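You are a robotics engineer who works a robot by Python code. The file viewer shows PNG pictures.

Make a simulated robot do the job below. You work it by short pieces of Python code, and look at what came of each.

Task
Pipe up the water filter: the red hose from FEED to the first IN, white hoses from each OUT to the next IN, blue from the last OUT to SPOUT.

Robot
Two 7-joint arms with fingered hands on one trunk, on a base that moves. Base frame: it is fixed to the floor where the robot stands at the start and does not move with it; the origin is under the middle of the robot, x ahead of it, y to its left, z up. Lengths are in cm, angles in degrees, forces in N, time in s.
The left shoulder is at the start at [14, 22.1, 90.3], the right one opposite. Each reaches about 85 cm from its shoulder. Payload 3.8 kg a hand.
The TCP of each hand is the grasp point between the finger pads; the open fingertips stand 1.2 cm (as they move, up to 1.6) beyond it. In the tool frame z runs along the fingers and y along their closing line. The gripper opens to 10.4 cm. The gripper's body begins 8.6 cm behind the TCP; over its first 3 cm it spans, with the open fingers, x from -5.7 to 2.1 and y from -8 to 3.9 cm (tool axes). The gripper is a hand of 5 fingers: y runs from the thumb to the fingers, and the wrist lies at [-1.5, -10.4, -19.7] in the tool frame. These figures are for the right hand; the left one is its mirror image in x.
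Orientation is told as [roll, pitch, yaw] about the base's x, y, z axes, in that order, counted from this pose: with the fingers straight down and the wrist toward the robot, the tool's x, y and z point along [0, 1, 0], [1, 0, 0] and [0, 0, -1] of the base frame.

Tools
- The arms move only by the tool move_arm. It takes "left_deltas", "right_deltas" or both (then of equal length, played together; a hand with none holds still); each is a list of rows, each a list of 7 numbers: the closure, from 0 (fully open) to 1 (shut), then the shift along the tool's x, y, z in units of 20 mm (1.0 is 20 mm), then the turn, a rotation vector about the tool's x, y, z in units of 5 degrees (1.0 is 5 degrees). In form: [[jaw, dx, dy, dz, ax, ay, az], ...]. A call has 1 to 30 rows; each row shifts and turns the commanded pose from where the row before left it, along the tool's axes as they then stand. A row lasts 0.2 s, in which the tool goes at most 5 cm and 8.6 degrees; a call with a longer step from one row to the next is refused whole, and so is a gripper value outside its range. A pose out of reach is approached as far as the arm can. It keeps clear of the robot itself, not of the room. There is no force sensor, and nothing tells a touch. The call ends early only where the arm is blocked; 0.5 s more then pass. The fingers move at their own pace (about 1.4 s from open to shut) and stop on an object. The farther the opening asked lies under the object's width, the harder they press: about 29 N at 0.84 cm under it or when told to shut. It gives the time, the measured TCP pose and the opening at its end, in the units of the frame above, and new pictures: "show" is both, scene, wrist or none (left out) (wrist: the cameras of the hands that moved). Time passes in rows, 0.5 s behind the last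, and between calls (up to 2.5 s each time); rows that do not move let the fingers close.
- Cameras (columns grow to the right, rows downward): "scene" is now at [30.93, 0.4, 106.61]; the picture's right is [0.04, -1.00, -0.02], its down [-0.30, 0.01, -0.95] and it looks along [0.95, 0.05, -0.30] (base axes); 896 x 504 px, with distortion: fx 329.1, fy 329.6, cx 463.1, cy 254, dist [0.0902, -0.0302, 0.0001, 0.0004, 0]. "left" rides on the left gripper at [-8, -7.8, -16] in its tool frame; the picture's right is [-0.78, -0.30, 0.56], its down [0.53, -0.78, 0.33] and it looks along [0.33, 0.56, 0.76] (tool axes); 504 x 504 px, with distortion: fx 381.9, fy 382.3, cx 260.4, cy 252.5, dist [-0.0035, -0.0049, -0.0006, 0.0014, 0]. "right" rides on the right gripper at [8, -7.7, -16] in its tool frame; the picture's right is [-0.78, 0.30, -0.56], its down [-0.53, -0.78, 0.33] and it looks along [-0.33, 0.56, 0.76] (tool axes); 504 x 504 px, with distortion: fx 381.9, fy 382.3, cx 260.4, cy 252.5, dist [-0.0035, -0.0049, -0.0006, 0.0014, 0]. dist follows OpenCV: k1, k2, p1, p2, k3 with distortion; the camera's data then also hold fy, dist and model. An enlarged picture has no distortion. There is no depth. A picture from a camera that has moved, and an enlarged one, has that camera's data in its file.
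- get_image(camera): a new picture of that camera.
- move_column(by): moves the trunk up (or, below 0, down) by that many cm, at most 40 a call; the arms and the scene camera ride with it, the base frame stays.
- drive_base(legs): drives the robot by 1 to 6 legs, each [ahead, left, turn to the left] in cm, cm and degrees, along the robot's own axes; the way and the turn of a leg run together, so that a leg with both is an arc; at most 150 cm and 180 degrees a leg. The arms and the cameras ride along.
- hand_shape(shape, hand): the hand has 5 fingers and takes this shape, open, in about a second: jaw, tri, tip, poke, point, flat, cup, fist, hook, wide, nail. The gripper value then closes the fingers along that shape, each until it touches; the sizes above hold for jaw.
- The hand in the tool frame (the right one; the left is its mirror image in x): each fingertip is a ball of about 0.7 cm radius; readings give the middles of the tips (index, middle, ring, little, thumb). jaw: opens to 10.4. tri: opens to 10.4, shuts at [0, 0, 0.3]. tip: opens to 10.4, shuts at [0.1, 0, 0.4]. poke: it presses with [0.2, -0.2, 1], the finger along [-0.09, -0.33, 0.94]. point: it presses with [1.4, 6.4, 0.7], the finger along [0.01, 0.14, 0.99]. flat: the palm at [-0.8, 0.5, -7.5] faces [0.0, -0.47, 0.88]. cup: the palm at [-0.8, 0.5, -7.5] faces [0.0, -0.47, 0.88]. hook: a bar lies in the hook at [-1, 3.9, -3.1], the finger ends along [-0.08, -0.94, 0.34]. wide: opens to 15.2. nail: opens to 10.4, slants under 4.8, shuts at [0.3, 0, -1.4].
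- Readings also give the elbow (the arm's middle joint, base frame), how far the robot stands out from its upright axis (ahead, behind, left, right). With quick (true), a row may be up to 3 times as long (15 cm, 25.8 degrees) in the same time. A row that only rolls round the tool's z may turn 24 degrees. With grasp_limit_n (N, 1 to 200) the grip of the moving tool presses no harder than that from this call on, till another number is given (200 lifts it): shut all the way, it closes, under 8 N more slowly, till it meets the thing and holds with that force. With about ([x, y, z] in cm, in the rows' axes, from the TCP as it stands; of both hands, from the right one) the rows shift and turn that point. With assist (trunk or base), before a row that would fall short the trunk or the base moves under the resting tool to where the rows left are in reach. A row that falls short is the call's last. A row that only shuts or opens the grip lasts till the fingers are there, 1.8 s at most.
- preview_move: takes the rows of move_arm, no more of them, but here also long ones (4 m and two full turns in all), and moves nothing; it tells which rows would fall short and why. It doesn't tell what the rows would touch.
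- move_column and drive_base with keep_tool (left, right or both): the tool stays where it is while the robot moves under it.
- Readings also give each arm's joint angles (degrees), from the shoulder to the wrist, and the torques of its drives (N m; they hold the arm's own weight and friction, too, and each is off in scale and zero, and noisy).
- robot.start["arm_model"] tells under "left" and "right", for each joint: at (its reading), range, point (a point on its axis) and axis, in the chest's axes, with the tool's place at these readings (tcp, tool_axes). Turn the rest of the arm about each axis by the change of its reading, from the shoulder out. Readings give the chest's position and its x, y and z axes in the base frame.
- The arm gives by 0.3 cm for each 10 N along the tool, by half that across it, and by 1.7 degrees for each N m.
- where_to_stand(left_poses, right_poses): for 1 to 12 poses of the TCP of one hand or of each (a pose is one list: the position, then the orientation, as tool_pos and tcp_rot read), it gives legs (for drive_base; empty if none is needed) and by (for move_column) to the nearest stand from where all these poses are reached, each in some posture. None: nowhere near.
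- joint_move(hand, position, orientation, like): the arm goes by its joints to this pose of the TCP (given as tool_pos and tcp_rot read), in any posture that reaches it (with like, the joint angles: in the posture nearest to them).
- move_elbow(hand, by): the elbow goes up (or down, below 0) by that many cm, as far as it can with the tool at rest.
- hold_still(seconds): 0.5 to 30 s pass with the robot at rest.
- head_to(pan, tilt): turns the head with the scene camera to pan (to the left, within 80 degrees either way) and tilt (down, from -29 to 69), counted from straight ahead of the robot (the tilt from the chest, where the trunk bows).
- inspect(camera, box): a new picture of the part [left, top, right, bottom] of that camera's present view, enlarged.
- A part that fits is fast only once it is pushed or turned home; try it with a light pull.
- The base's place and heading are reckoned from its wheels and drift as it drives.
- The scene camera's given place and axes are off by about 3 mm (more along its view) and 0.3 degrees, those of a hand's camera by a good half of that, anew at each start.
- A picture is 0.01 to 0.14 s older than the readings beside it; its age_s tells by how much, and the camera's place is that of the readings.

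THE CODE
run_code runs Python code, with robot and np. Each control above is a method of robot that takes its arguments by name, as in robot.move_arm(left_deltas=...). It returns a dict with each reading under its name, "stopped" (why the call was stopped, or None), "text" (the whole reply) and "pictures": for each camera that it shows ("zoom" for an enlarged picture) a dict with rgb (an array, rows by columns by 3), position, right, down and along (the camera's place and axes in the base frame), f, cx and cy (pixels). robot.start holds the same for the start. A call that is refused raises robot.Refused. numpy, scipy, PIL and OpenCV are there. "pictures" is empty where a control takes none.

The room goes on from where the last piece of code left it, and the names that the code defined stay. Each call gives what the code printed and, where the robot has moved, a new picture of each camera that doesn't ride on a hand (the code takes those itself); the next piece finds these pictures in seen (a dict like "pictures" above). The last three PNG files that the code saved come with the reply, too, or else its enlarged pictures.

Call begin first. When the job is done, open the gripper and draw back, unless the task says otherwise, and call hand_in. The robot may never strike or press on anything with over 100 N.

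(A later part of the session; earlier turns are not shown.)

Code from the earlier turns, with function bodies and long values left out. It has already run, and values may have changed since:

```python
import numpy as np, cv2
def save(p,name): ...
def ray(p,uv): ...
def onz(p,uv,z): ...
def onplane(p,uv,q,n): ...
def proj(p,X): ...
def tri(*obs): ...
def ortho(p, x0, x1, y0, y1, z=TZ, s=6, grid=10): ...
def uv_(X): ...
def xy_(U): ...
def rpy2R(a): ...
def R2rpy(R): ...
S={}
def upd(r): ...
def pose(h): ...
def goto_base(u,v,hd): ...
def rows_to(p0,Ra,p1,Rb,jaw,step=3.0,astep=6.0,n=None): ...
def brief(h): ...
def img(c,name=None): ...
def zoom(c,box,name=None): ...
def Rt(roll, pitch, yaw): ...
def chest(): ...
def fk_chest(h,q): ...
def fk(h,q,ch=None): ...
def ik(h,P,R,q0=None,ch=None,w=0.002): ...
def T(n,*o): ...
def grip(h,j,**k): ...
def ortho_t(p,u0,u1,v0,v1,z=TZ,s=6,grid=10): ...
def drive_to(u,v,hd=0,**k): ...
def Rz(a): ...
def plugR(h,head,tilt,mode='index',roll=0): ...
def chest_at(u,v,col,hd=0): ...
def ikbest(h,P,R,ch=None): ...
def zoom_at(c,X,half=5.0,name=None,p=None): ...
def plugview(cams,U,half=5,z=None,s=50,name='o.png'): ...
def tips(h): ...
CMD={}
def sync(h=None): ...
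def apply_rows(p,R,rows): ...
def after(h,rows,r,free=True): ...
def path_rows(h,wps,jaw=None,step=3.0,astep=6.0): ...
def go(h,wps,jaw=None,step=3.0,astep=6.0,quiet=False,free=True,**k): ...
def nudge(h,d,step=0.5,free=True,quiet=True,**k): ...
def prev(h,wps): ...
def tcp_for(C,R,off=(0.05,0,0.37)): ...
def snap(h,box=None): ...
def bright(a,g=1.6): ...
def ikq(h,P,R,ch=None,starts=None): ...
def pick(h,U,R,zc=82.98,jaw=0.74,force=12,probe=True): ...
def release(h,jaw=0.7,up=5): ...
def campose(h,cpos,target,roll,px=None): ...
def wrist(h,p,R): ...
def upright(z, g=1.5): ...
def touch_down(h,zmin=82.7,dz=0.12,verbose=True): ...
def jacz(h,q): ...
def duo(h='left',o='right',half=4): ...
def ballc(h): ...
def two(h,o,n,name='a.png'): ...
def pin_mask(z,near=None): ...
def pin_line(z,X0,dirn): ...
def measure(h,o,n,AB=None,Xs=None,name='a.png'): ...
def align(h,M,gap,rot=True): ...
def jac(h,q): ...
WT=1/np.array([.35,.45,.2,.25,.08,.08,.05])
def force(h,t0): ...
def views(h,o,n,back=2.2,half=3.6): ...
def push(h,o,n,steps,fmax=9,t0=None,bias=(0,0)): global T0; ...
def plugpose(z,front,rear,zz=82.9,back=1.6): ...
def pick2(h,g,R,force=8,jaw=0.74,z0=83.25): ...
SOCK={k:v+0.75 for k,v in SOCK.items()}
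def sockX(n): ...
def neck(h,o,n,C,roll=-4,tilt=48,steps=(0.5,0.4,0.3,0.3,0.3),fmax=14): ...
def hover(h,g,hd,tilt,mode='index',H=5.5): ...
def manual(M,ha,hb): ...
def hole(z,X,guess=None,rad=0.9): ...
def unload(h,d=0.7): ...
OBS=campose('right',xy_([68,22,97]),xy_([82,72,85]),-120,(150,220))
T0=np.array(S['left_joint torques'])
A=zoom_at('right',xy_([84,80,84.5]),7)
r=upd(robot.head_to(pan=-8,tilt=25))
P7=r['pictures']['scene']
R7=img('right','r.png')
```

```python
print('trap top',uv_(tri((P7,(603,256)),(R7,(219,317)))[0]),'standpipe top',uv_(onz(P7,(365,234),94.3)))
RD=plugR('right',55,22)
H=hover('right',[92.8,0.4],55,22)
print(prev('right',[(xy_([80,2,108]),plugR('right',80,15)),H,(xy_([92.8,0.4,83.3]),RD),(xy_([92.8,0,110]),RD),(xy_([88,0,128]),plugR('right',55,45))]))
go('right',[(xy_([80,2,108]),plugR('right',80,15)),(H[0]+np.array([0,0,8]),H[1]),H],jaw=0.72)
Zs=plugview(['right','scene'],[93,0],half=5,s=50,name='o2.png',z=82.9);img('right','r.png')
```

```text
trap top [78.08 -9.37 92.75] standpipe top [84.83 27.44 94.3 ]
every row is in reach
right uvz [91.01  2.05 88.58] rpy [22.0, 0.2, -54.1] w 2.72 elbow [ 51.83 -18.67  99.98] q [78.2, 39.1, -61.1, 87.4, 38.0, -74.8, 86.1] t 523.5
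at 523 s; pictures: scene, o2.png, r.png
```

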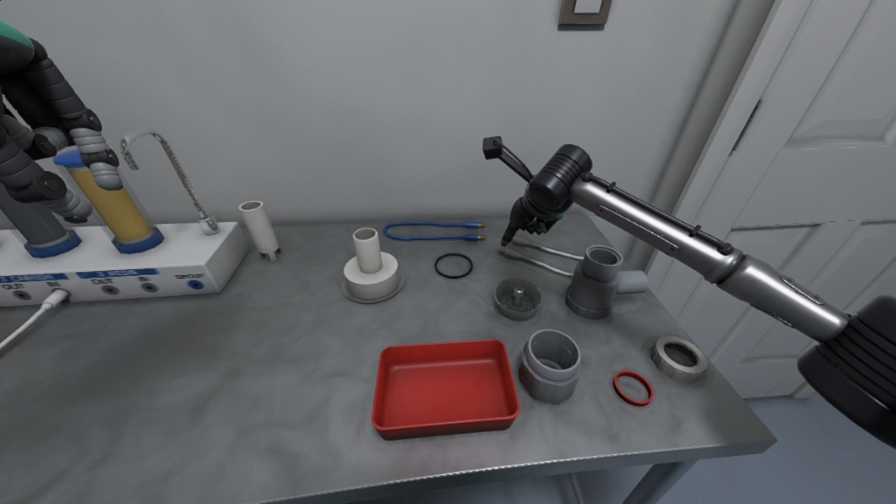

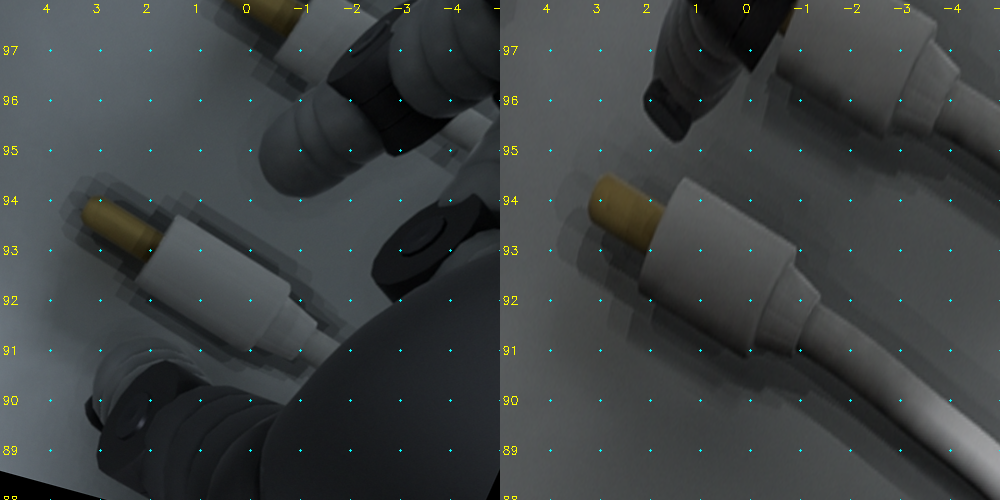

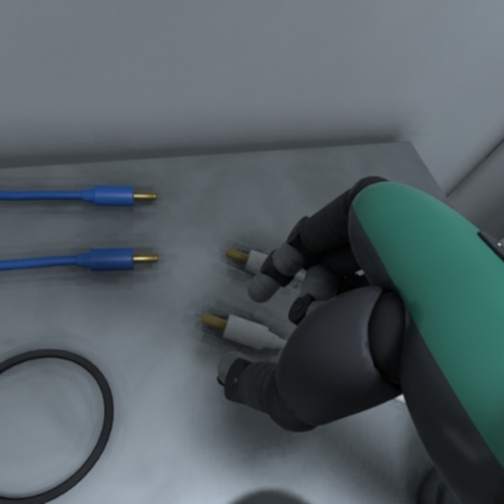

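```python
def touch_down(h,zmin=82.7,dz=0.1,verbose=True):
    hist=[np.array(S[h+'_joint torques'])]
    while CMD[h][0][2]>zmin:
        nudge(h,[0,0,-dz],free=False);t=np.array(S[h+'_joint torques']);base=np.mean(hist[-4:],0)
        J=jacz(h,S[h+'_joint angles'])*WT;fz=-(J@((t-base)*WT))/(J@J)
        if verbose: print(round(CMD[h][0][2],2),round(pose(h)[0][2],2),t,'fz %.1f'%fz)
        if fz>1.8 and len(hist)>1: return True
        if fz<1.0 or len(hist)==1: hist.append(t)
    return False
upd(robot.move_elbow(hand='right',by=5));brief('right')
RD=plugR('right',57,22)
pick2('right',[92.3,0.7],RD,force=8,z0=83.4)
```

```text
right uvz [90.98  2.08 88.61] rpy [22.0, 0.2, -54.1] w 2.72 elbow [ 51.99 -20.09 105.17] q [90.7, 42.5, -79.0, 87.3, 46.2, -68.7, 93.3] t 524.5
right uvz [92.09  0.5  83.59] rpy [22.2, -0.2, -52.1] w 2.62 elbow [ 51.92 -20.28 103.35] q [87.1, 42.5, -81.2, 82.6, 44.7, -60.3, 91.1] t 526.6
83.58 83.57 [14.59  0.62  9.69  1.58 -0.68  0.86  0.09] fz 0.2
83.48 83.49 [14.71  0.89  9.77  1.41 -0.63  0.82  0.04] fz 0.1
83.38 83.29 [14.97  2.    9.73  2.12 -0.69  0.81  0.09] fz -0.2
83.28 83.28 [14.64  0.74  9.79  1.58 -0.68  0.84  0.04] fz 0.0
83.18 83.32 [14.13  1.    8.98  1.38 -0.43  0.53 -0.01] fz 1.8
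True [[93.99 -0.59 82.91]
 [90.54  1.63 83.12]]
528.8 2.63 [-0.02, 2.07, 0.44] [0.04, -2.03, 0.22]
530.3 0.86 [0.12, 1.13, 0.35] [0.12, -1.46, 0.31]
531.5 1.09 [0.12, 1.13, 0.35] [0.12, -1.46, 0.31]
at 532 s; pictures: scene, a.png
```

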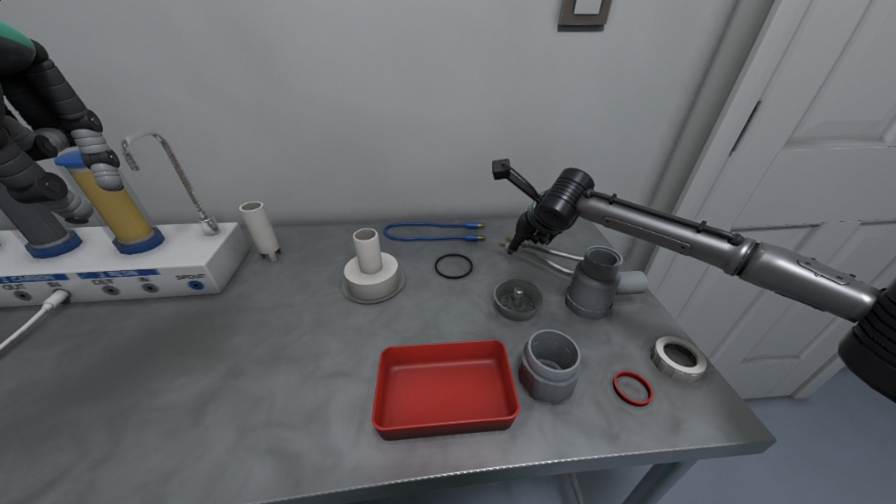

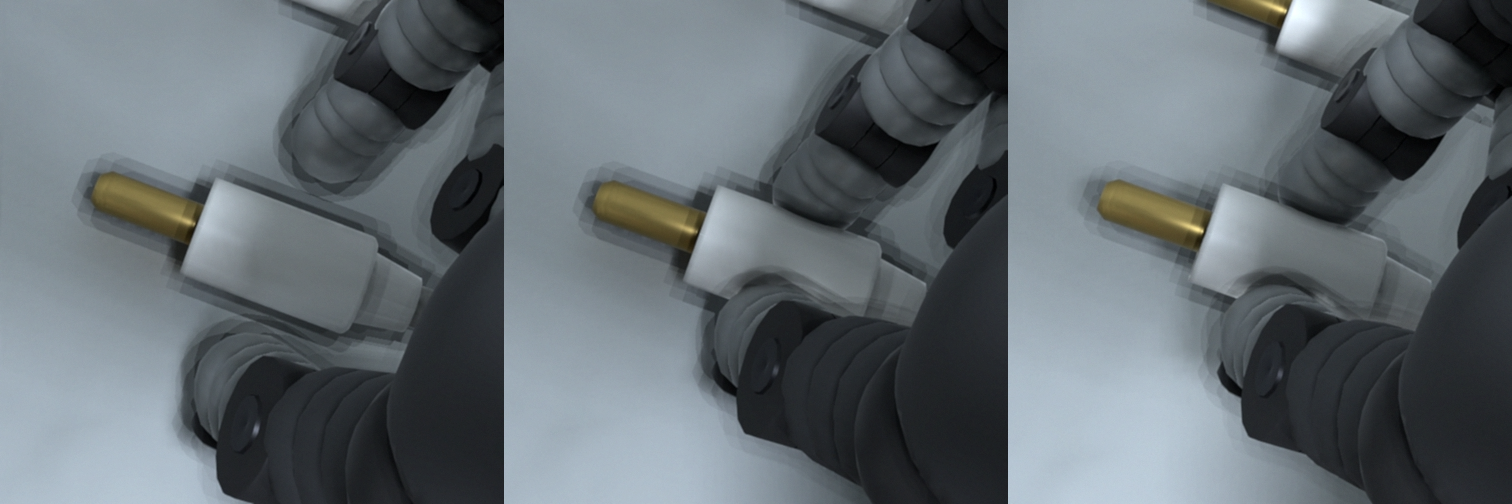

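```python
W1=(xy_([93,0,95]),plugR('right',57,45));W2=(xy_([93,-1,105]),plugR('right',50,70))
print(prev('right',[W1,W2,(xy_([92,0,120]),plugR('right',45,85))]))
go('right',[W1,W2],step=1.2,astep=3);snap('right');img('left','l.png')
```

```text
every row is in reach
right uvz [ 93.04  -1.1  105.  ] rpy [69.7, -0.1, -59.0] w 1.01 elbow [ 45.57 -26.22 104.2 ] q [81.2, 59.0, -61.4, 99.8, 37.0, -38.7, 122.5] t 535.7
535.7 1.01 [0.12, 1.13, 0.35] [0.12, -1.46, 0.31]
at 536 s; pictures: scene, l.png
```

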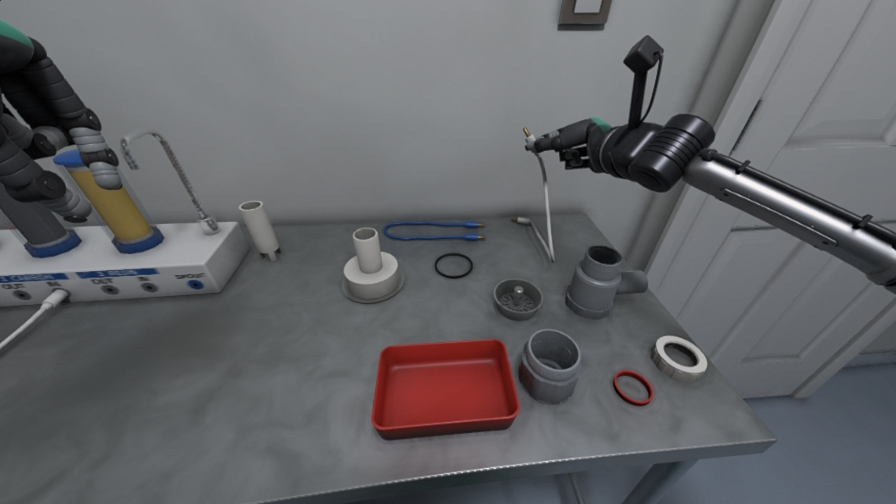

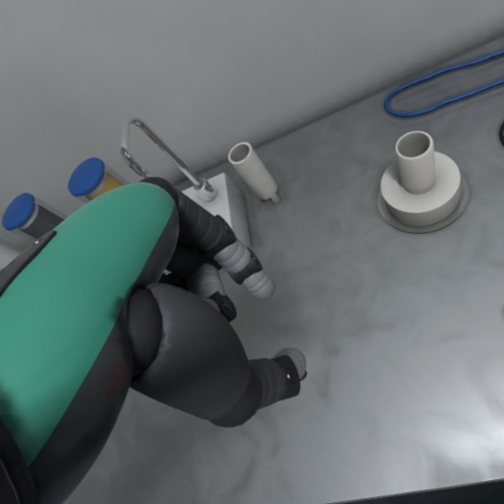

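```python
print('switch',uv_(onplane(P7,(588,12),xy_([108.5,0,0]),xy_([1,0,0]))))
W1=(xy_([92,0,118]),plugR('right',50,80));W2=(xy_([90,2,130]),plugR('right',50,85))
print(prev('right',[W1,W2]))
go('right',[W1,W2],step=1.2,astep=3);snap('right');img('left','l.png')
```

```text
switch [108.5  -11.6  121.89]
every row is in reach
right uvz [ 90.12   2.07 129.8 ] rpy [84.7, -0.2, -59.0] w 1.01 elbow [ 49.28 -23.57 110.75] q [102.3, 50.8, -54.0, 95.8, 48.2, -51.6, 122.4] t 543.2
543.2 1.01 [0.12, 1.13, 0.35] [0.12, -1.46, 0.31]
at 544 s; pictures: scene, l.png
```

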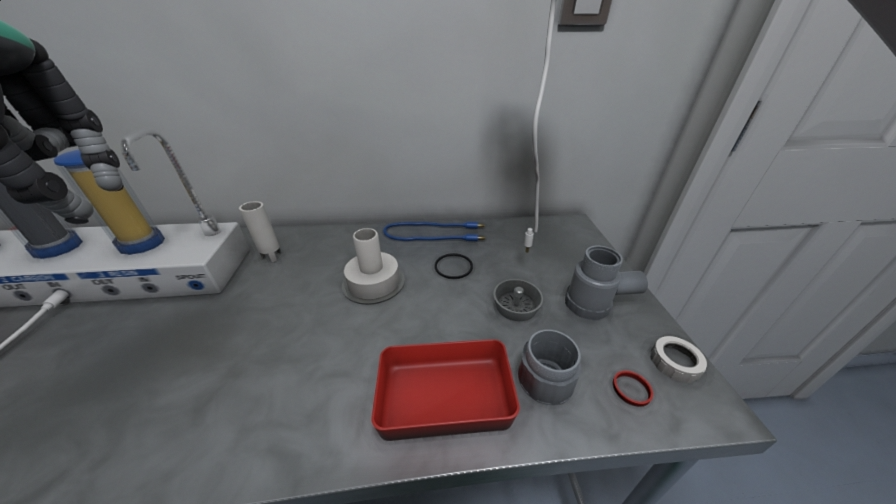

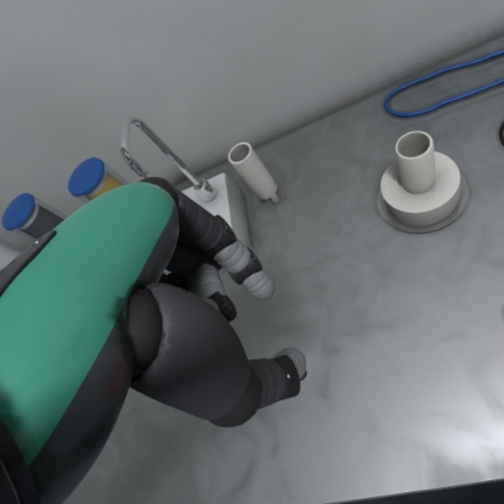

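```python
W1=(xy_([89,2,138]),plugR('right',50,85));W2=(xy_([75,10,138]),plugR('right',55,85))
print(prev('right',[W1,W2]))
go('right',[W1],step=1.2,astep=3)
go('right',[W2],step=1.0,astep=3);upd(robot.hold_still(seconds=1.5));z=snap('right');save(z,'r.png')
P=img('scene');zoom('scene',[420,100,640,330],'z.png')
```

```text
every row is in reach
right uvz [ 88.98   2.01 137.94] rpy [84.9, 0.1, -58.9] w 0.88 elbow [ 50.76 -21.07 114.73] q [112.3, 44.4, -52.3, 86.0, 54.4, -58.2, 115.3] t 548.3
right uvz [ 74.91  10.18 138.03] rpy [85.0, 0.0, -53.8] w 0.91 elbow [ 48.95 -23.04 115.59] q [115.7, 48.9, -49.3, 112.2, 56.2, -72.6, 132.0] t 552.3
553.9 0.91 [0.12, 1.13, 0.35] [0.2, -1.44, 0.33]
at 555 s; pictures: scene, r.png, z.png
```

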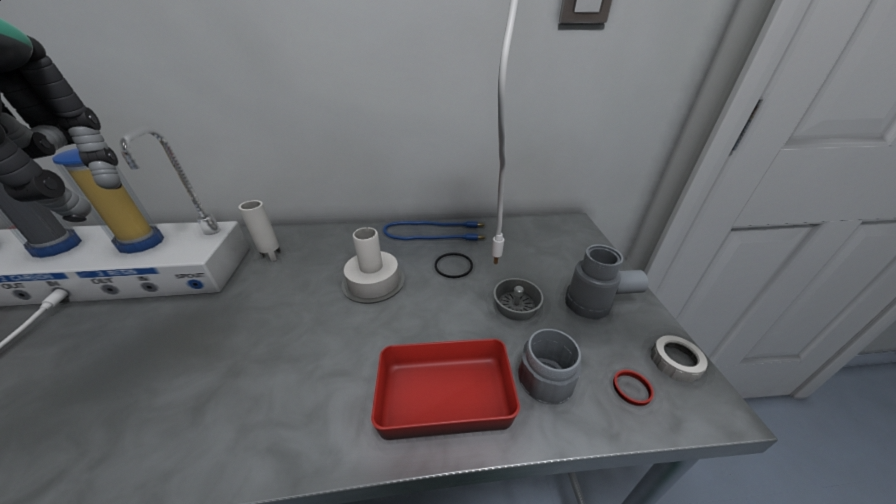

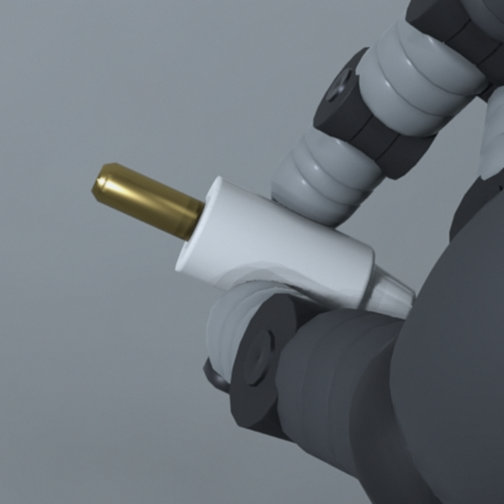

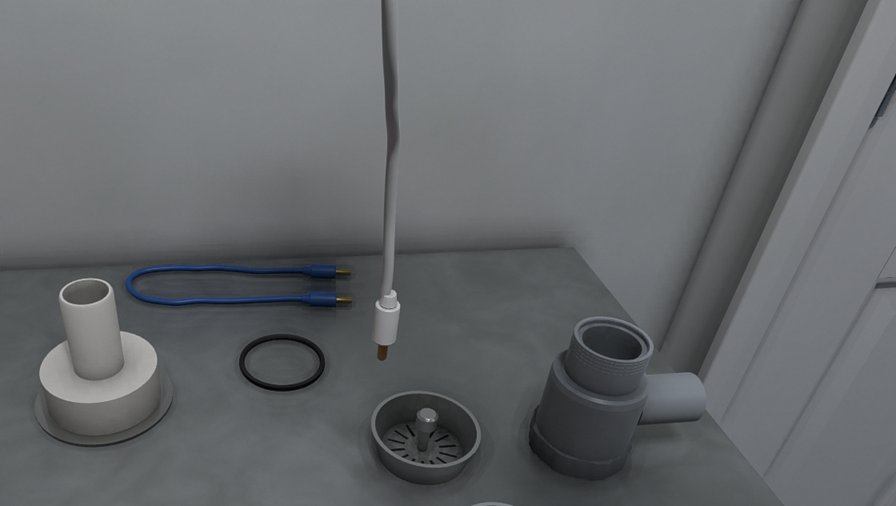

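```python
go('right',[(xy_([73,10,139]),plugR('right',55,85))],step=1.0)
drive_to(20,50);sync()
r=upd(robot.head_to(pan=0,tilt=20));P8=r['pictures']['scene'];z=snap('right');save(z,'r.png');brief('right');brief('left')
L8=img('left','l.png')
```

```text
right uvz [ 72.95  10.09 139.15] rpy [85.0, 0.0, -53.8] w 0.91 elbow [ 48.58 -23.1  116.4 ] q [117.3, 48.9, -47.9, 113.2, 58.0, -75.5, 132.3] t 558.1
base [20.04 48.84] 0.6000000000000014 [53.7, 35.7, 55.9, 50.4]
562.1 0.91 [0.11, 1.19, 0.36] [0.16, -1.38, 0.26]
right uvz [ 71.62  39.97 139.2 ] rpy [85.0, 0.0, -54.0] w 0.91 elbow [ 47.34   6.7  116.17] q [117.3, 48.9, -47.9, 113.2, 58.0, -75.5, 132.3] t 562.1
left uvz [ 62.96  70.52 111.95] rpy [-9.8, 0.0, -8.7] w 3.08 elbow [ 36.78  97.72 114.72] q [127.7, 70.9, -72.8, 125.6, 91.1, -95.1, 67.8] t 562.1
at 563 s; pictures: scene, r.png, l.png
```

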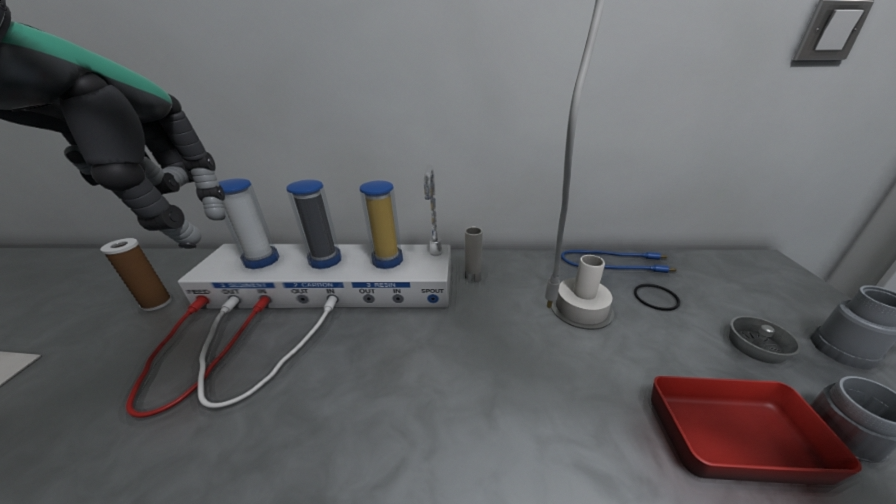

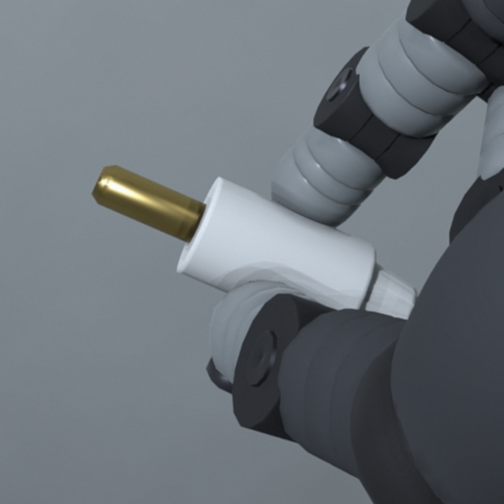

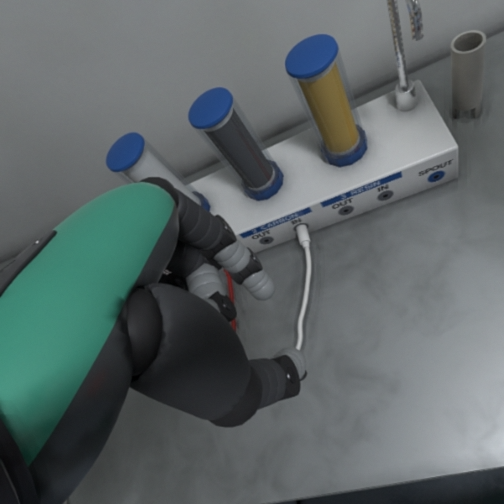

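```python
for n,a,b in[('OUT2',(265.5,240),(302.5,299)),('OUT3',(346,210),(369,299)),('IN3',(385,196),(398,299)),('SPOUT',(435.5,176),(433,298.5)),('outlet',(418,38),(429,198))]:
    T(n,(L8,a),(P8,b))
print(SOCK)
o,d=ray(P8,(549,308))
for z in(90,93,96): print(uv_(onz(P8,(549,308),z)))
print(uv_(tri((P7,(132,166)),(P8,(429,198)))[0]))
```

```text
OUT2 [86.44 79.57 84.22] [0.09, 0.09]
OUT3 [86.37 67.34 84.33] [0.03, 0.03]
IN3 [86.28 61.97 84.4 ] [0.06, 0.06]
SPOUT [86.41 55.45 84.46] [0.04, 0.04]
outlet [ 88.29  55.39 103.59] [0.13, 0.13]
{'FEED': 96.35, 'OUT1': 90.85, 'IN1': 84.95, 'OUT2': 79.05, 'IN2': 73.55, 'OUT3': 67.25, 'IN3': 61.45, 'SPOUT': 55.15}
[77.85 36.45 90.  ]
[74.43 37.56 93.  ]
[71.01 38.68 96.  ]
[ 87.45  55.19 104.2 ]
at 563 s; pictures: none, as the robot has not moved
```

```python
go('left',[(xy_([62,92,110]),plugR('left',-80,10))])
W=[(xy_([78,55,136]),plugR('right',50,85)),(xy_([79,66,130]),plugR('right',50,85)),(xy_([78,66,126]),plugR('right',50,85)),(xy_([70,63,118]),plugR('right',50,80)),(xy_([65,58,106]),plugR('right',45,70))]
print(prev('right',W))
go('right',W[:2],step=1.0,astep=3);upd(robot.hold_still(seconds=2))
img('scene','a.png');snap('right')
```

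```text
left uvz [ 61.96  91.99 109.87] rpy [-10.1, 0.2, -8.9] w 3.08 elbow [ 25.21 100.41 109.42] q [119.7, 97.5, -69.7, 112.6, 94.7, -88.5, 29.1] t 565.7
every row is in reach
right uvz [ 79.2   65.84 129.99] rpy [85.1, 0.2, -59.1] w 0.91 elbow [ 55.02  26.89 117.84] q [118.4, 6.1, -70.6, 88.7, 25.4, -78.8, 155.2] t 572.3
574.4 0.91 [0.06, 1.06, 0.42] [0.09, -1.33, 0.33]
at 575 s; pictures: scene, a.png
```

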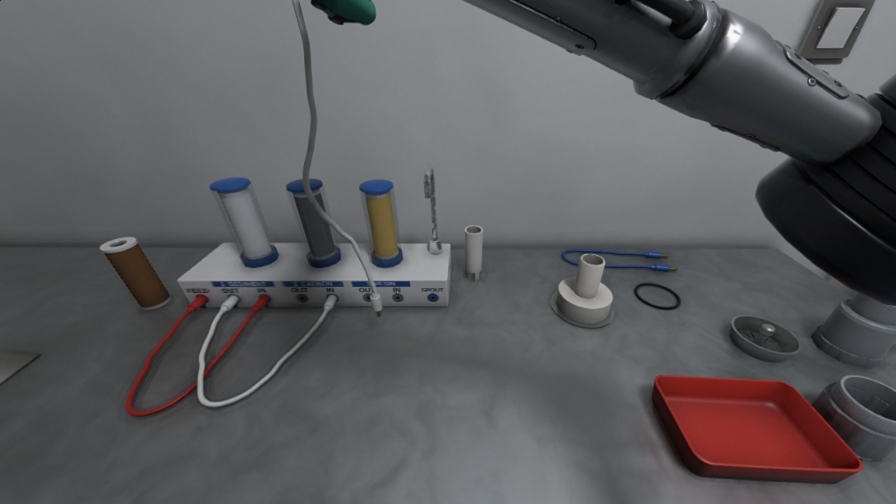

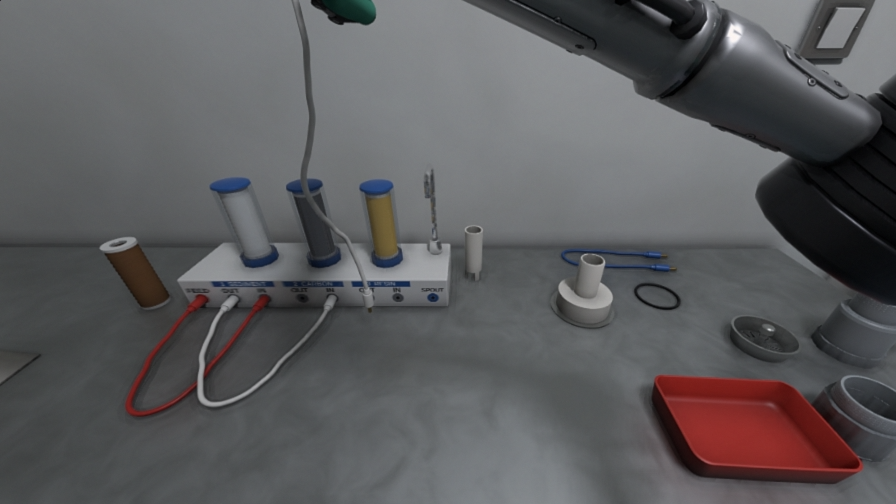

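```python
W=[(xy_([77,66,126]),plugR('right',50,85)),(xy_([72,65,122]),plugR('right',50,85)),(xy_([66,61,114]),plugR('right',50,75)),(xy_([63,56,104]),plugR('right',45,65))]
print(prev('right',W))
go('right',W,step=0.9,astep=3);snap('right');img('left','l.png')
```

```text
every row is in reach
right uvz [ 63.06  55.93 103.95] rpy [65.1, -0.1, -64.1] w 0.91 elbow [ 55.81  20.31 106.5 ] q [96.4, 19.2, -82.2, 138.1, 18.8, -115.3, 164.7] t 585.5
585.5 0.91 [0.06, 1.06, 0.42] [0.09, -1.33, 0.33]
at 586 s; pictures: scene, l.png
```

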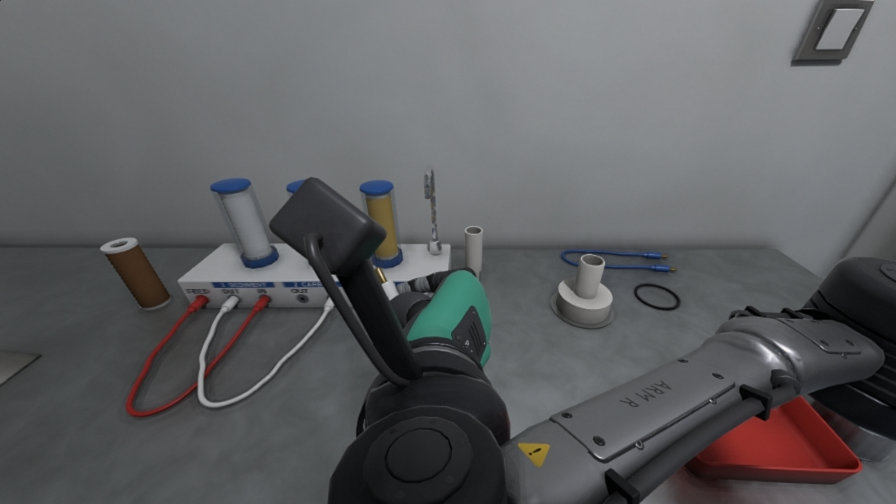

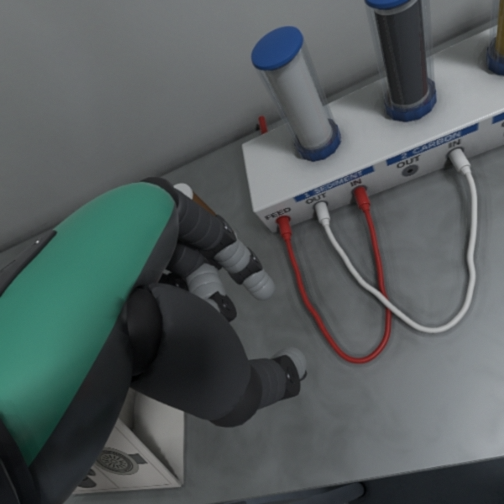

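```python
W=(xy_([64,86,108]),plugR('left',-160,15));print(prev('left',[W]))
go('left',[W],astep=8);img('left','l.png')
```

```text
every row is in reach
left uvz [ 64.05  86.   107.92] rpy [-15.2, 0.0, -89.1] w 3.08 elbow [ 36.71  98.33 112.38] q [114.2, 73.0, -76.5, 79.9, 130.1, -105.2, -43.7] t 589.9
at 590 s; pictures: scene, l.png
```

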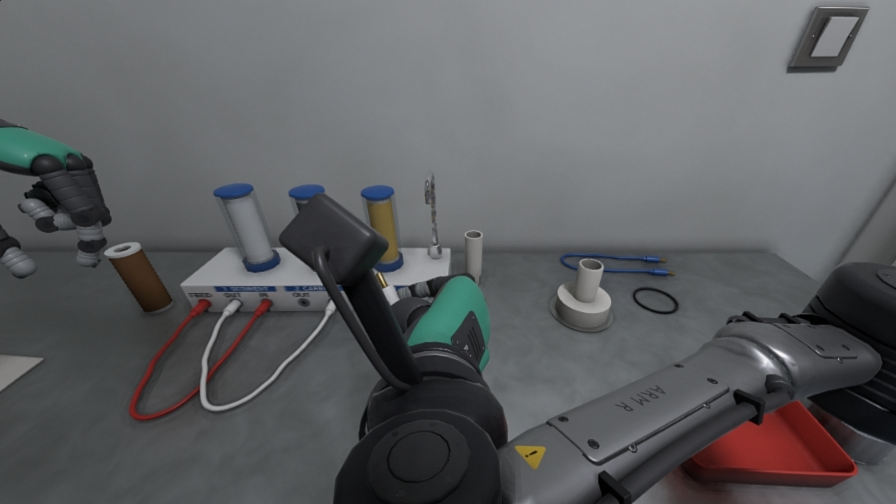

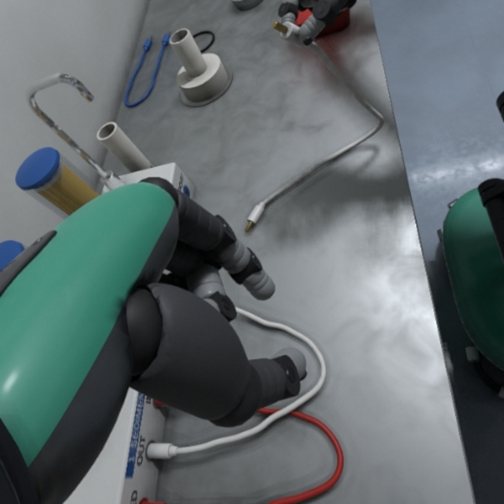

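```python
W=[(xy_([70,48,96]),plugR('right',35,50)),(xy_([76,42,88]),plugR('right',20,30)),(xy_([77,41,84.5]),plugR('right',15,22))]
print(prev('right',W))
go('right',W,step=0.9,astep=3);z=snap('right');img('left','l.png');save(z,'r.png')
```

```text
every row is in reach
right uvz [76.97 41.15 84.65] rpy [21.9, -0.1, -93.9] w 0.92 elbow [ 54.17  17.76 102.73] q [87.4, 24.2, -85.5, 98.5, 39.5, -111.8, 149.2] t 597.9
597.9 0.92 [0.06, 1.06, 0.42] [0.09, -1.33, 0.33]
at 598 s; pictures: scene, l.png, r.png
```

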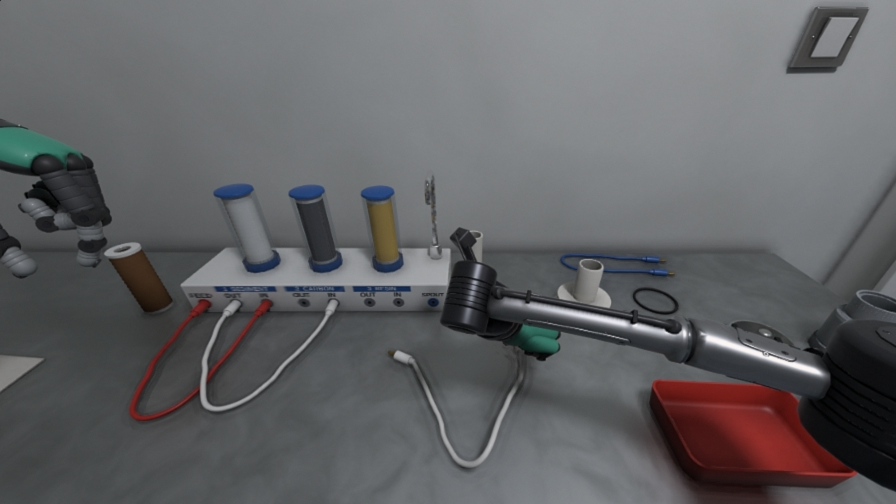

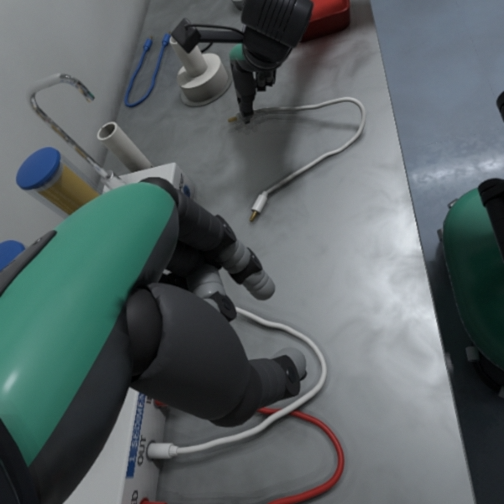

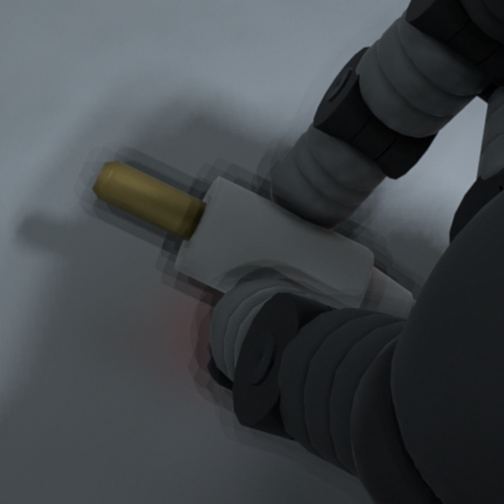

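```python
go('right',[(xy_([77,41,83.5]),plugR('right',15,22))],step=0.5,free=False)
release('right',0.72,up=5)
OBS=campose('right',xy_([68,24,97]),xy_([82,75,85]),-120,(150,220))
W=[(xy_([70,32,100]),plugR('right',60,15)),(xy_([66,28,104]),plugR('right',-40,15,'little')),OBS];print(prev('right',W))
go('right',W[:1],astep=8);go('right',W[1:],jaw=0.9,astep=8)
g=uv_(onz(img('scene'),(403,358),82.9));print(g)
H=hover('left',g,58,15,'little');print(prev('left',[(xy_([70,70,100]),H[1]),H]))
go('left',[(xy_([70,70,100]),H[1]),H],jaw=0.72)
Zs=plugview(['left','scene'],g,half=5,s=50,name='o2.png',z=82.9)
```

```text
right uvz [77.16 41.11 83.6 ] rpy [22.1, 0.1, -93.8] w 0.92 elbow [ 53.75  18.08 102.35] q [86.4, 24.1, -86.0, 97.8, 38.6, -110.9, 149.4] t 598.8
every row is in reach
right uvz [ 70.16  32.16 100.17] rpy [15.1, 0.0, -48.9] w 2.71 elbow [ 43.97   2.75 110.64] q [104.2, 61.6, -74.3, 128.8, 63.1, -93.9, 98.6] t 604.1
right uvz [75.19 41.95 99.47] rpy [-74.5, 5.3, 115.1] w 1.03 elbow [ 42.31   2.57 103.92] q [75.3, 62.2, -62.0, 106.8, 139.0, -45.4, -147.1] t 609.4
[74.74 59.24 82.9 ]
every row is in reach
left uvz [69.54 56.77 88.32] rpy [15.2, 0.1, -51.2] w 3.08 elbow [ 48.65  90.35 109.42] q [101.7, 46.1, -92.9, 124.1, 51.4, -72.0, 46.7] t 613.1
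at 613 s; pictures: scene, o2.png
```

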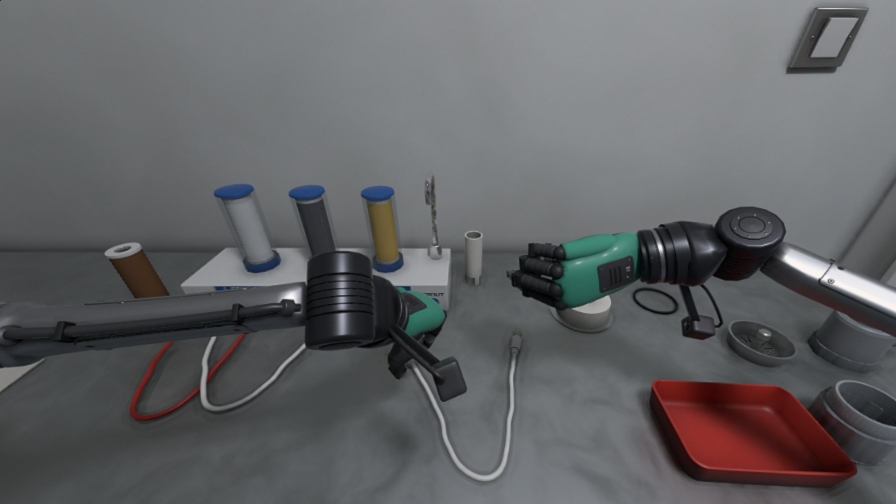

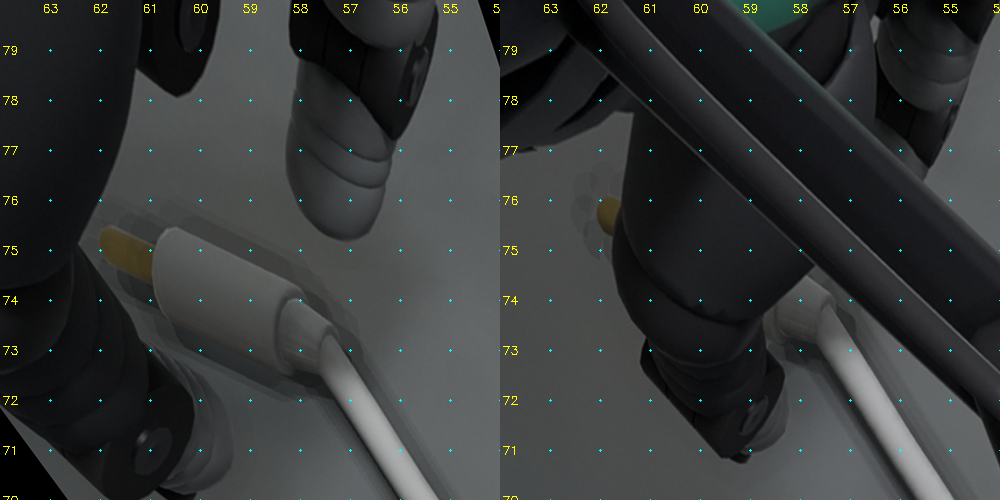

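```python
RC=plugR('left',64,15,'little')
pick2('left',[74.08,59.4],RC,force=8,z0=83.35)
W=[(xy_([73,66,85]),plugR('left',30,15,'little')),(xy_([76,67,84.6]),plugR('left',-25,15,'little'))];print(prev('left',W))
go('left',W,step=1.0,astep=4);snap('left')
```

```text
left uvz [74.12 59.27 83.75] rpy [15.2, -0.1, -45.1] w 2.74 elbow [ 48.86  90.24 107.63] q [98.2, 45.0, -96.1, 114.8, 46.1, -67.4, 48.3] t 615.8
83.61 83.72 [18.63  0.81  8.    0.28 -0.45  0.17 -0.04] fz 0.4
83.51 83.56 [18.45  0.33  7.95  0.02 -0.55  0.24  0.  ] fz 0.1
83.41 83.53 [19.61  0.81  8.09  0.3  -0.35  0.13  0.01] fz -0.2
83.31 83.3 [18.66  0.38  8.09  0.05 -0.58  0.23  0.  ] fz -0.2
83.21 83.25 [17.99  0.29  7.58 -0.37 -0.26  0.15 -0.03] fz 1.5
83.11 83.24 [16.67 -0.14  7.02 -0.3  -0.33  0.28  0.05] fz 2.7
True [[75.88 58.42 82.86]
 [72.05 60.36 82.92]]
620.0 2.75 [-0.01, 2.17, 0.41] [0.03, -2.08, 0.29]
621.1 0.75 [-0.05, 1.25, 0.33] [0.14, -1.34, 0.44]
622.5 1.02 [-0.15, 1.26, 0.4] [0.0, -1.36, 0.3]
every row is in reach
left uvz [75.93 67.01 84.68] rpy [15.3, -0.4, -134.0] w 1.21 elbow [ 47.08  91.81 106.57] q [94.7, 49.7, -88.3, 80.3, 124.3, -71.4, -98.2] t 628.0
628.0 1.21 [-0.04, 1.4, 0.43] [0.0, -1.36, 0.3]
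at 628 s; pictures: scene, a.png
```

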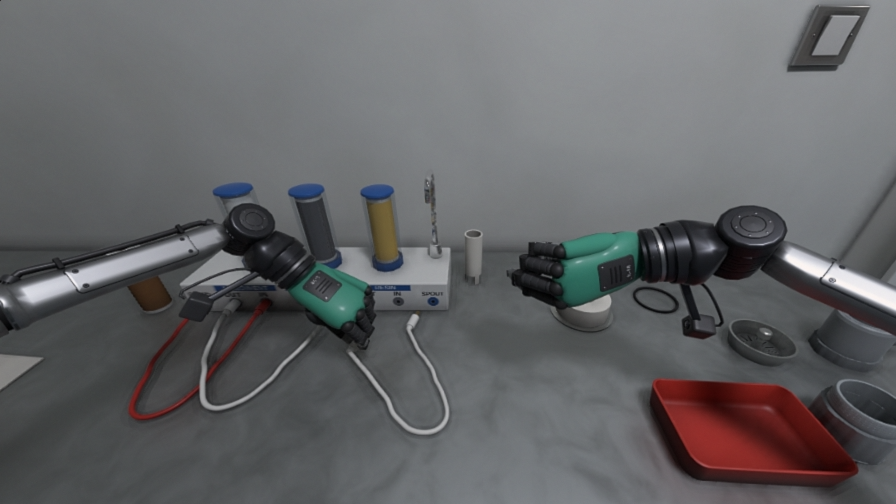

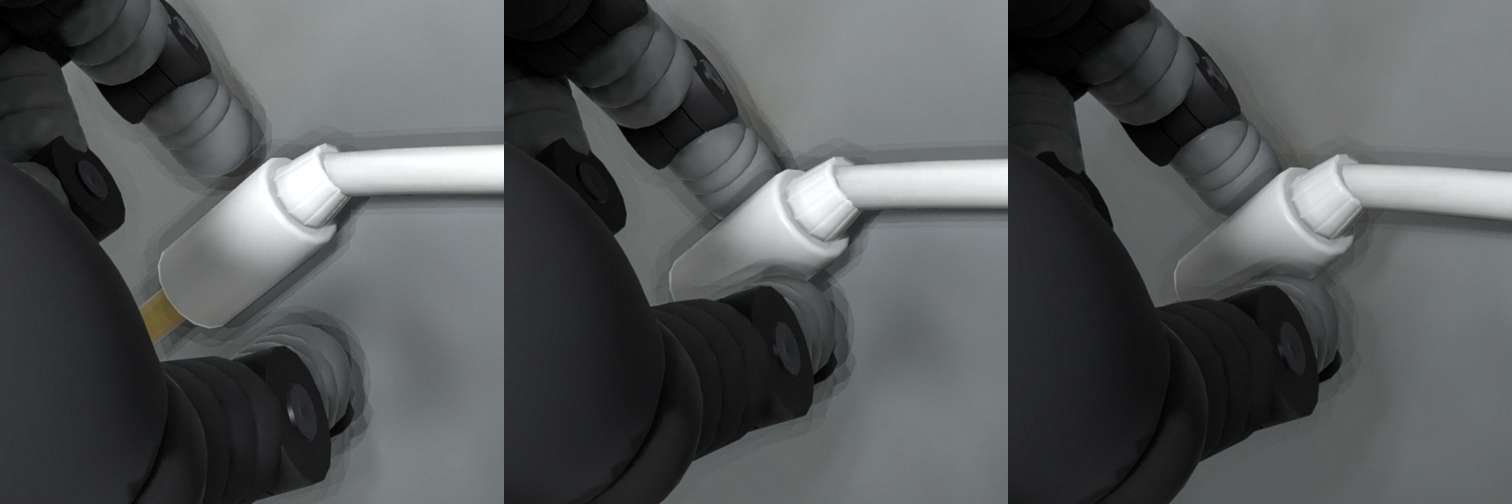

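```python
p,R=CMD['left'];go('left',[(np.array([p[0],p[1],83.35]),R)],step=0.5,free=False)
release('left',0.72,up=7)
H=hover('left',[76,67],-15,33)
W=[(xy_([70,68,98]),plugR('left',90,5,'little')),(xy_([73,66,94]),plugR('left',-30,25)),H];print(prev('left',W))
go('left',W,astep=8)
Zs=plugview(['left','scene'],[76,67],half=5,s=50,name='o2.png',z=82.9)
```

```text
left uvz [75.96 67.03 83.39] rpy [15.1, -0.2, -133.9] w 1.23 elbow [ 47.27  91.78 106.14] q [93.3, 49.5, -88.3, 79.9, 123.8, -70.5, -99.0] t 629.0
every row is in reach
left uvz [74.73 64.77 88.29] rpy [-32.8, -0.2, 56.2] w 2.83 elbow [ 49.84  88.95 109.05] q [102.6, 41.5, -100.0, 118.6, 42.9, -102.9, 161.3] t 638.2
at 638 s; pictures: scene, o2.png
```

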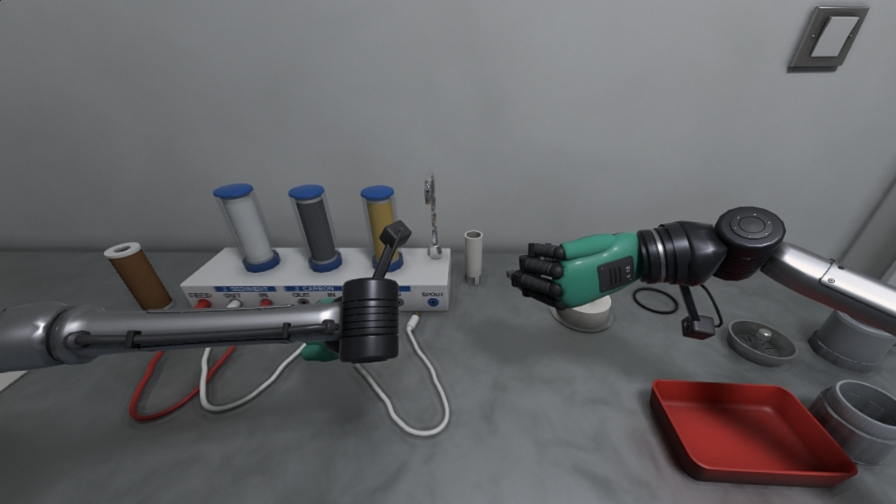

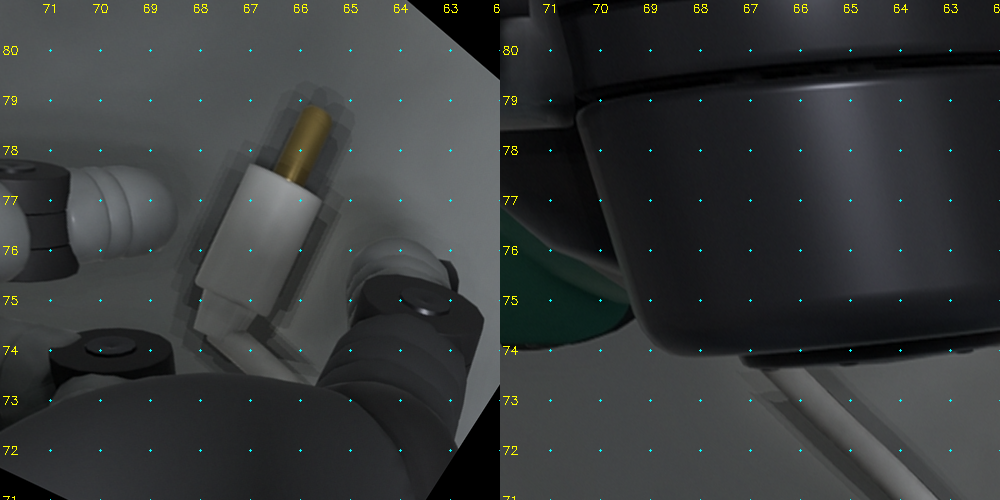

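```python
RB=plugR('left',-24.5,33)
pick2('left',[75.9,66.97],RB,force=8,z0=83.35)
SOCK={k:v+0.3 for k,v in SOCK.items()}
R1_=plugR('left',0,33)
W=[(xy_([74.5,69,89.5]),plugR('left',-10,33)),(xy_([76,79.3,89.5]),plugR('left',8,33)),(xy_([79.5,79.3,87.5]),R1_)];print(prev('left',W))
go('left',W,step=1.0,astep=4);snap('left');img('left','l.png');img('right','r.png')
```

```text
left uvz [75.71 67.09 83.59] rpy [-33.3, 0.3, 46.1] w 2.71 elbow [ 46.98  91.5  107.98] q [99.2, 49.2, -105.5, 119.7, 32.8, -87.9, 154.9] t 640.4
83.51 83.54 [17.37  0.1   7.16  0.26 -0.67 -0.18 -0.01] fz 0.3
83.41 83.33 [17.42  0.23  7.31  0.31 -0.67 -0.16  0.  ] fz -0.0
83.31 83.32 [17.32  0.92  7.09  0.53 -0.71 -0.21 -0.02] fz 0.1
83.21 83.28 [17.14  0.18  7.33  0.17 -0.72 -0.13 -0.02] fz -0.1
83.11 83.27 [16.97  0.21  6.96 -0.07 -0.63 -0.15 -0.06] fz 0.6
83.01 83.25 [15.83  0.14  6.64 -0.28 -0.4  -0.03 -0.1 ] fz 1.9
True [[76.75 68.63 82.87]
 [75.04 65.03 83.02]]
643.5 2.67 [0.02, 1.97, 0.43] [-0.02, -2.02, 0.3]
644.2 1.19 [-0.08, 1.18, 0.46] [-0.12, -1.53, 0.25]
645.4 0.78 [-0.1, 1.0, 0.54] [0.0, -1.53, 0.25]
every row is in reach
left uvz [79.56 79.31 87.55] rpy [-32.7, -0.2, 71.0] w 1.13 elbow [ 46.03  92.94 109.02] q [101.9, 53.0, -100.4, 107.1, 41.8, -96.5, 156.1] t 650.3
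650.3 1.13 [-0.08, 1.02, 0.38] [-0.1, -1.54, 0.38]
at 650 s; pictures: scene, a.png, l.png, r.png
```

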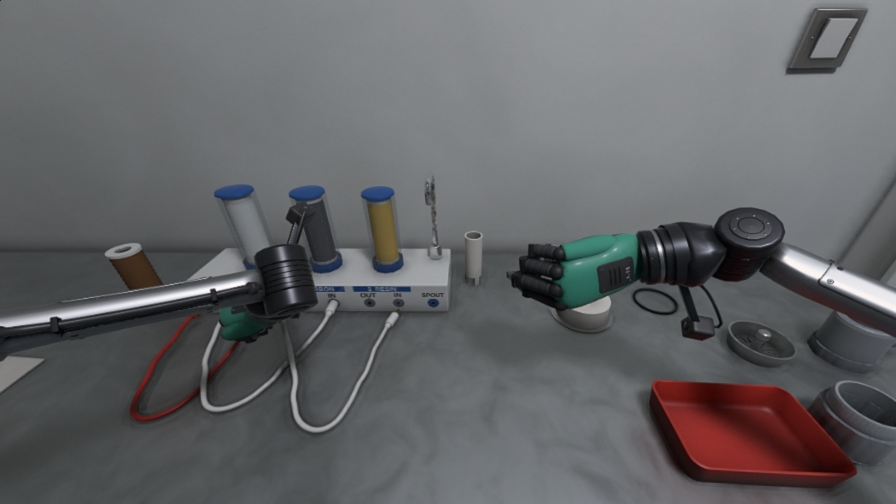

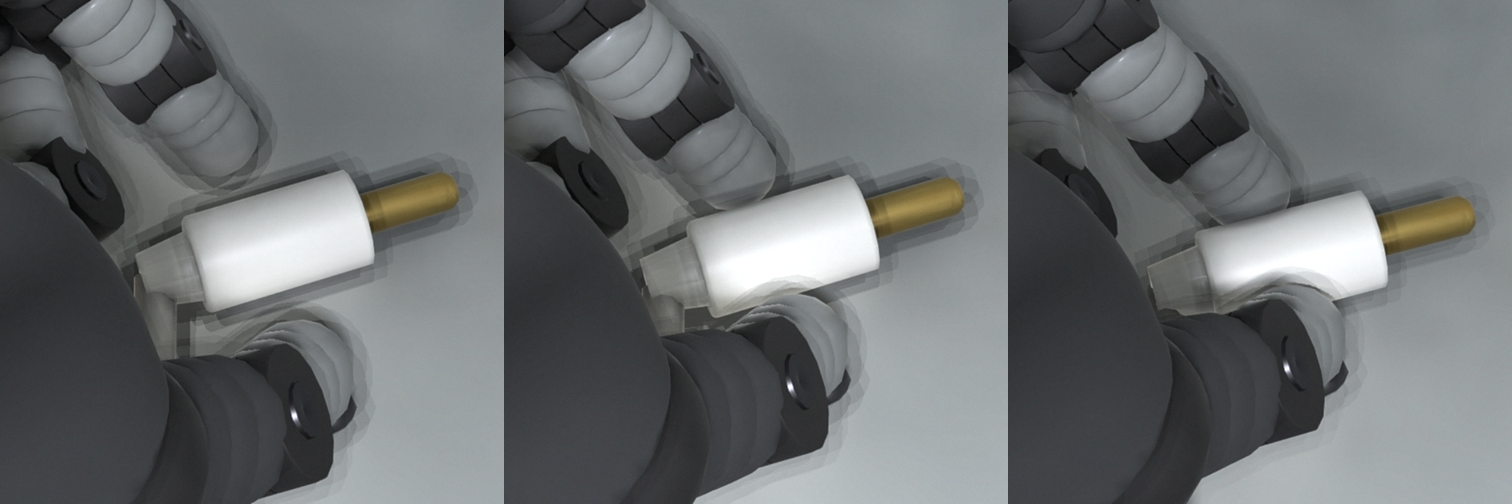

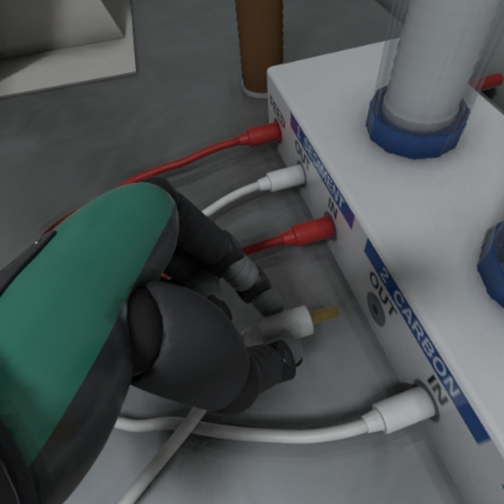

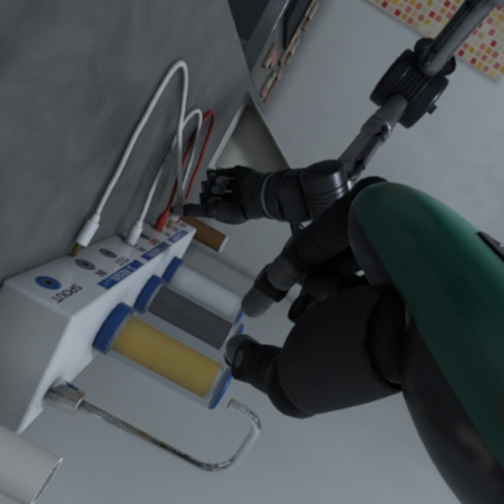

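```python
OBS=campose('right',xy_([68,28,101]),xy_([83,77,85]),-120,(150,220));go('right',[OBS])
go('left',[(xy_([80.0,79.3,85.0]),R1_)],step=0.7)
M=measure('left','right','OUT2',name='b.png')
```

```text
right uvz [ 75.55  45.91 102.19] rpy [-70.2, 7.6, 113.9] w 1.03 elbow [ 45.61   4.38 105.48] q [85.4, 56.4, -67.2, 107.1, 127.6, -43.7, -130.2] t 651.2
left uvz [80.13 79.31 85.06] rpy [-32.8, -0.2, 71.0] w 1.12 elbow [ 46.57  92.54 108.64] q [101.2, 51.7, -103.1, 105.1, 40.8, -94.0, 158.1] t 652.4
hole [85.93 79.57 84.33] [0.11, 0.11] tip [83.5  78.97 84.37] [0.13, 0.13] hole-tip [ 2.43  0.6  -0.04] yaw -2.8 pitch(up) -1.5 tip-ball [ 3.19 -0.24 -0.41] w 1.12
at 652 s; pictures: scene, a.png, b.png
```

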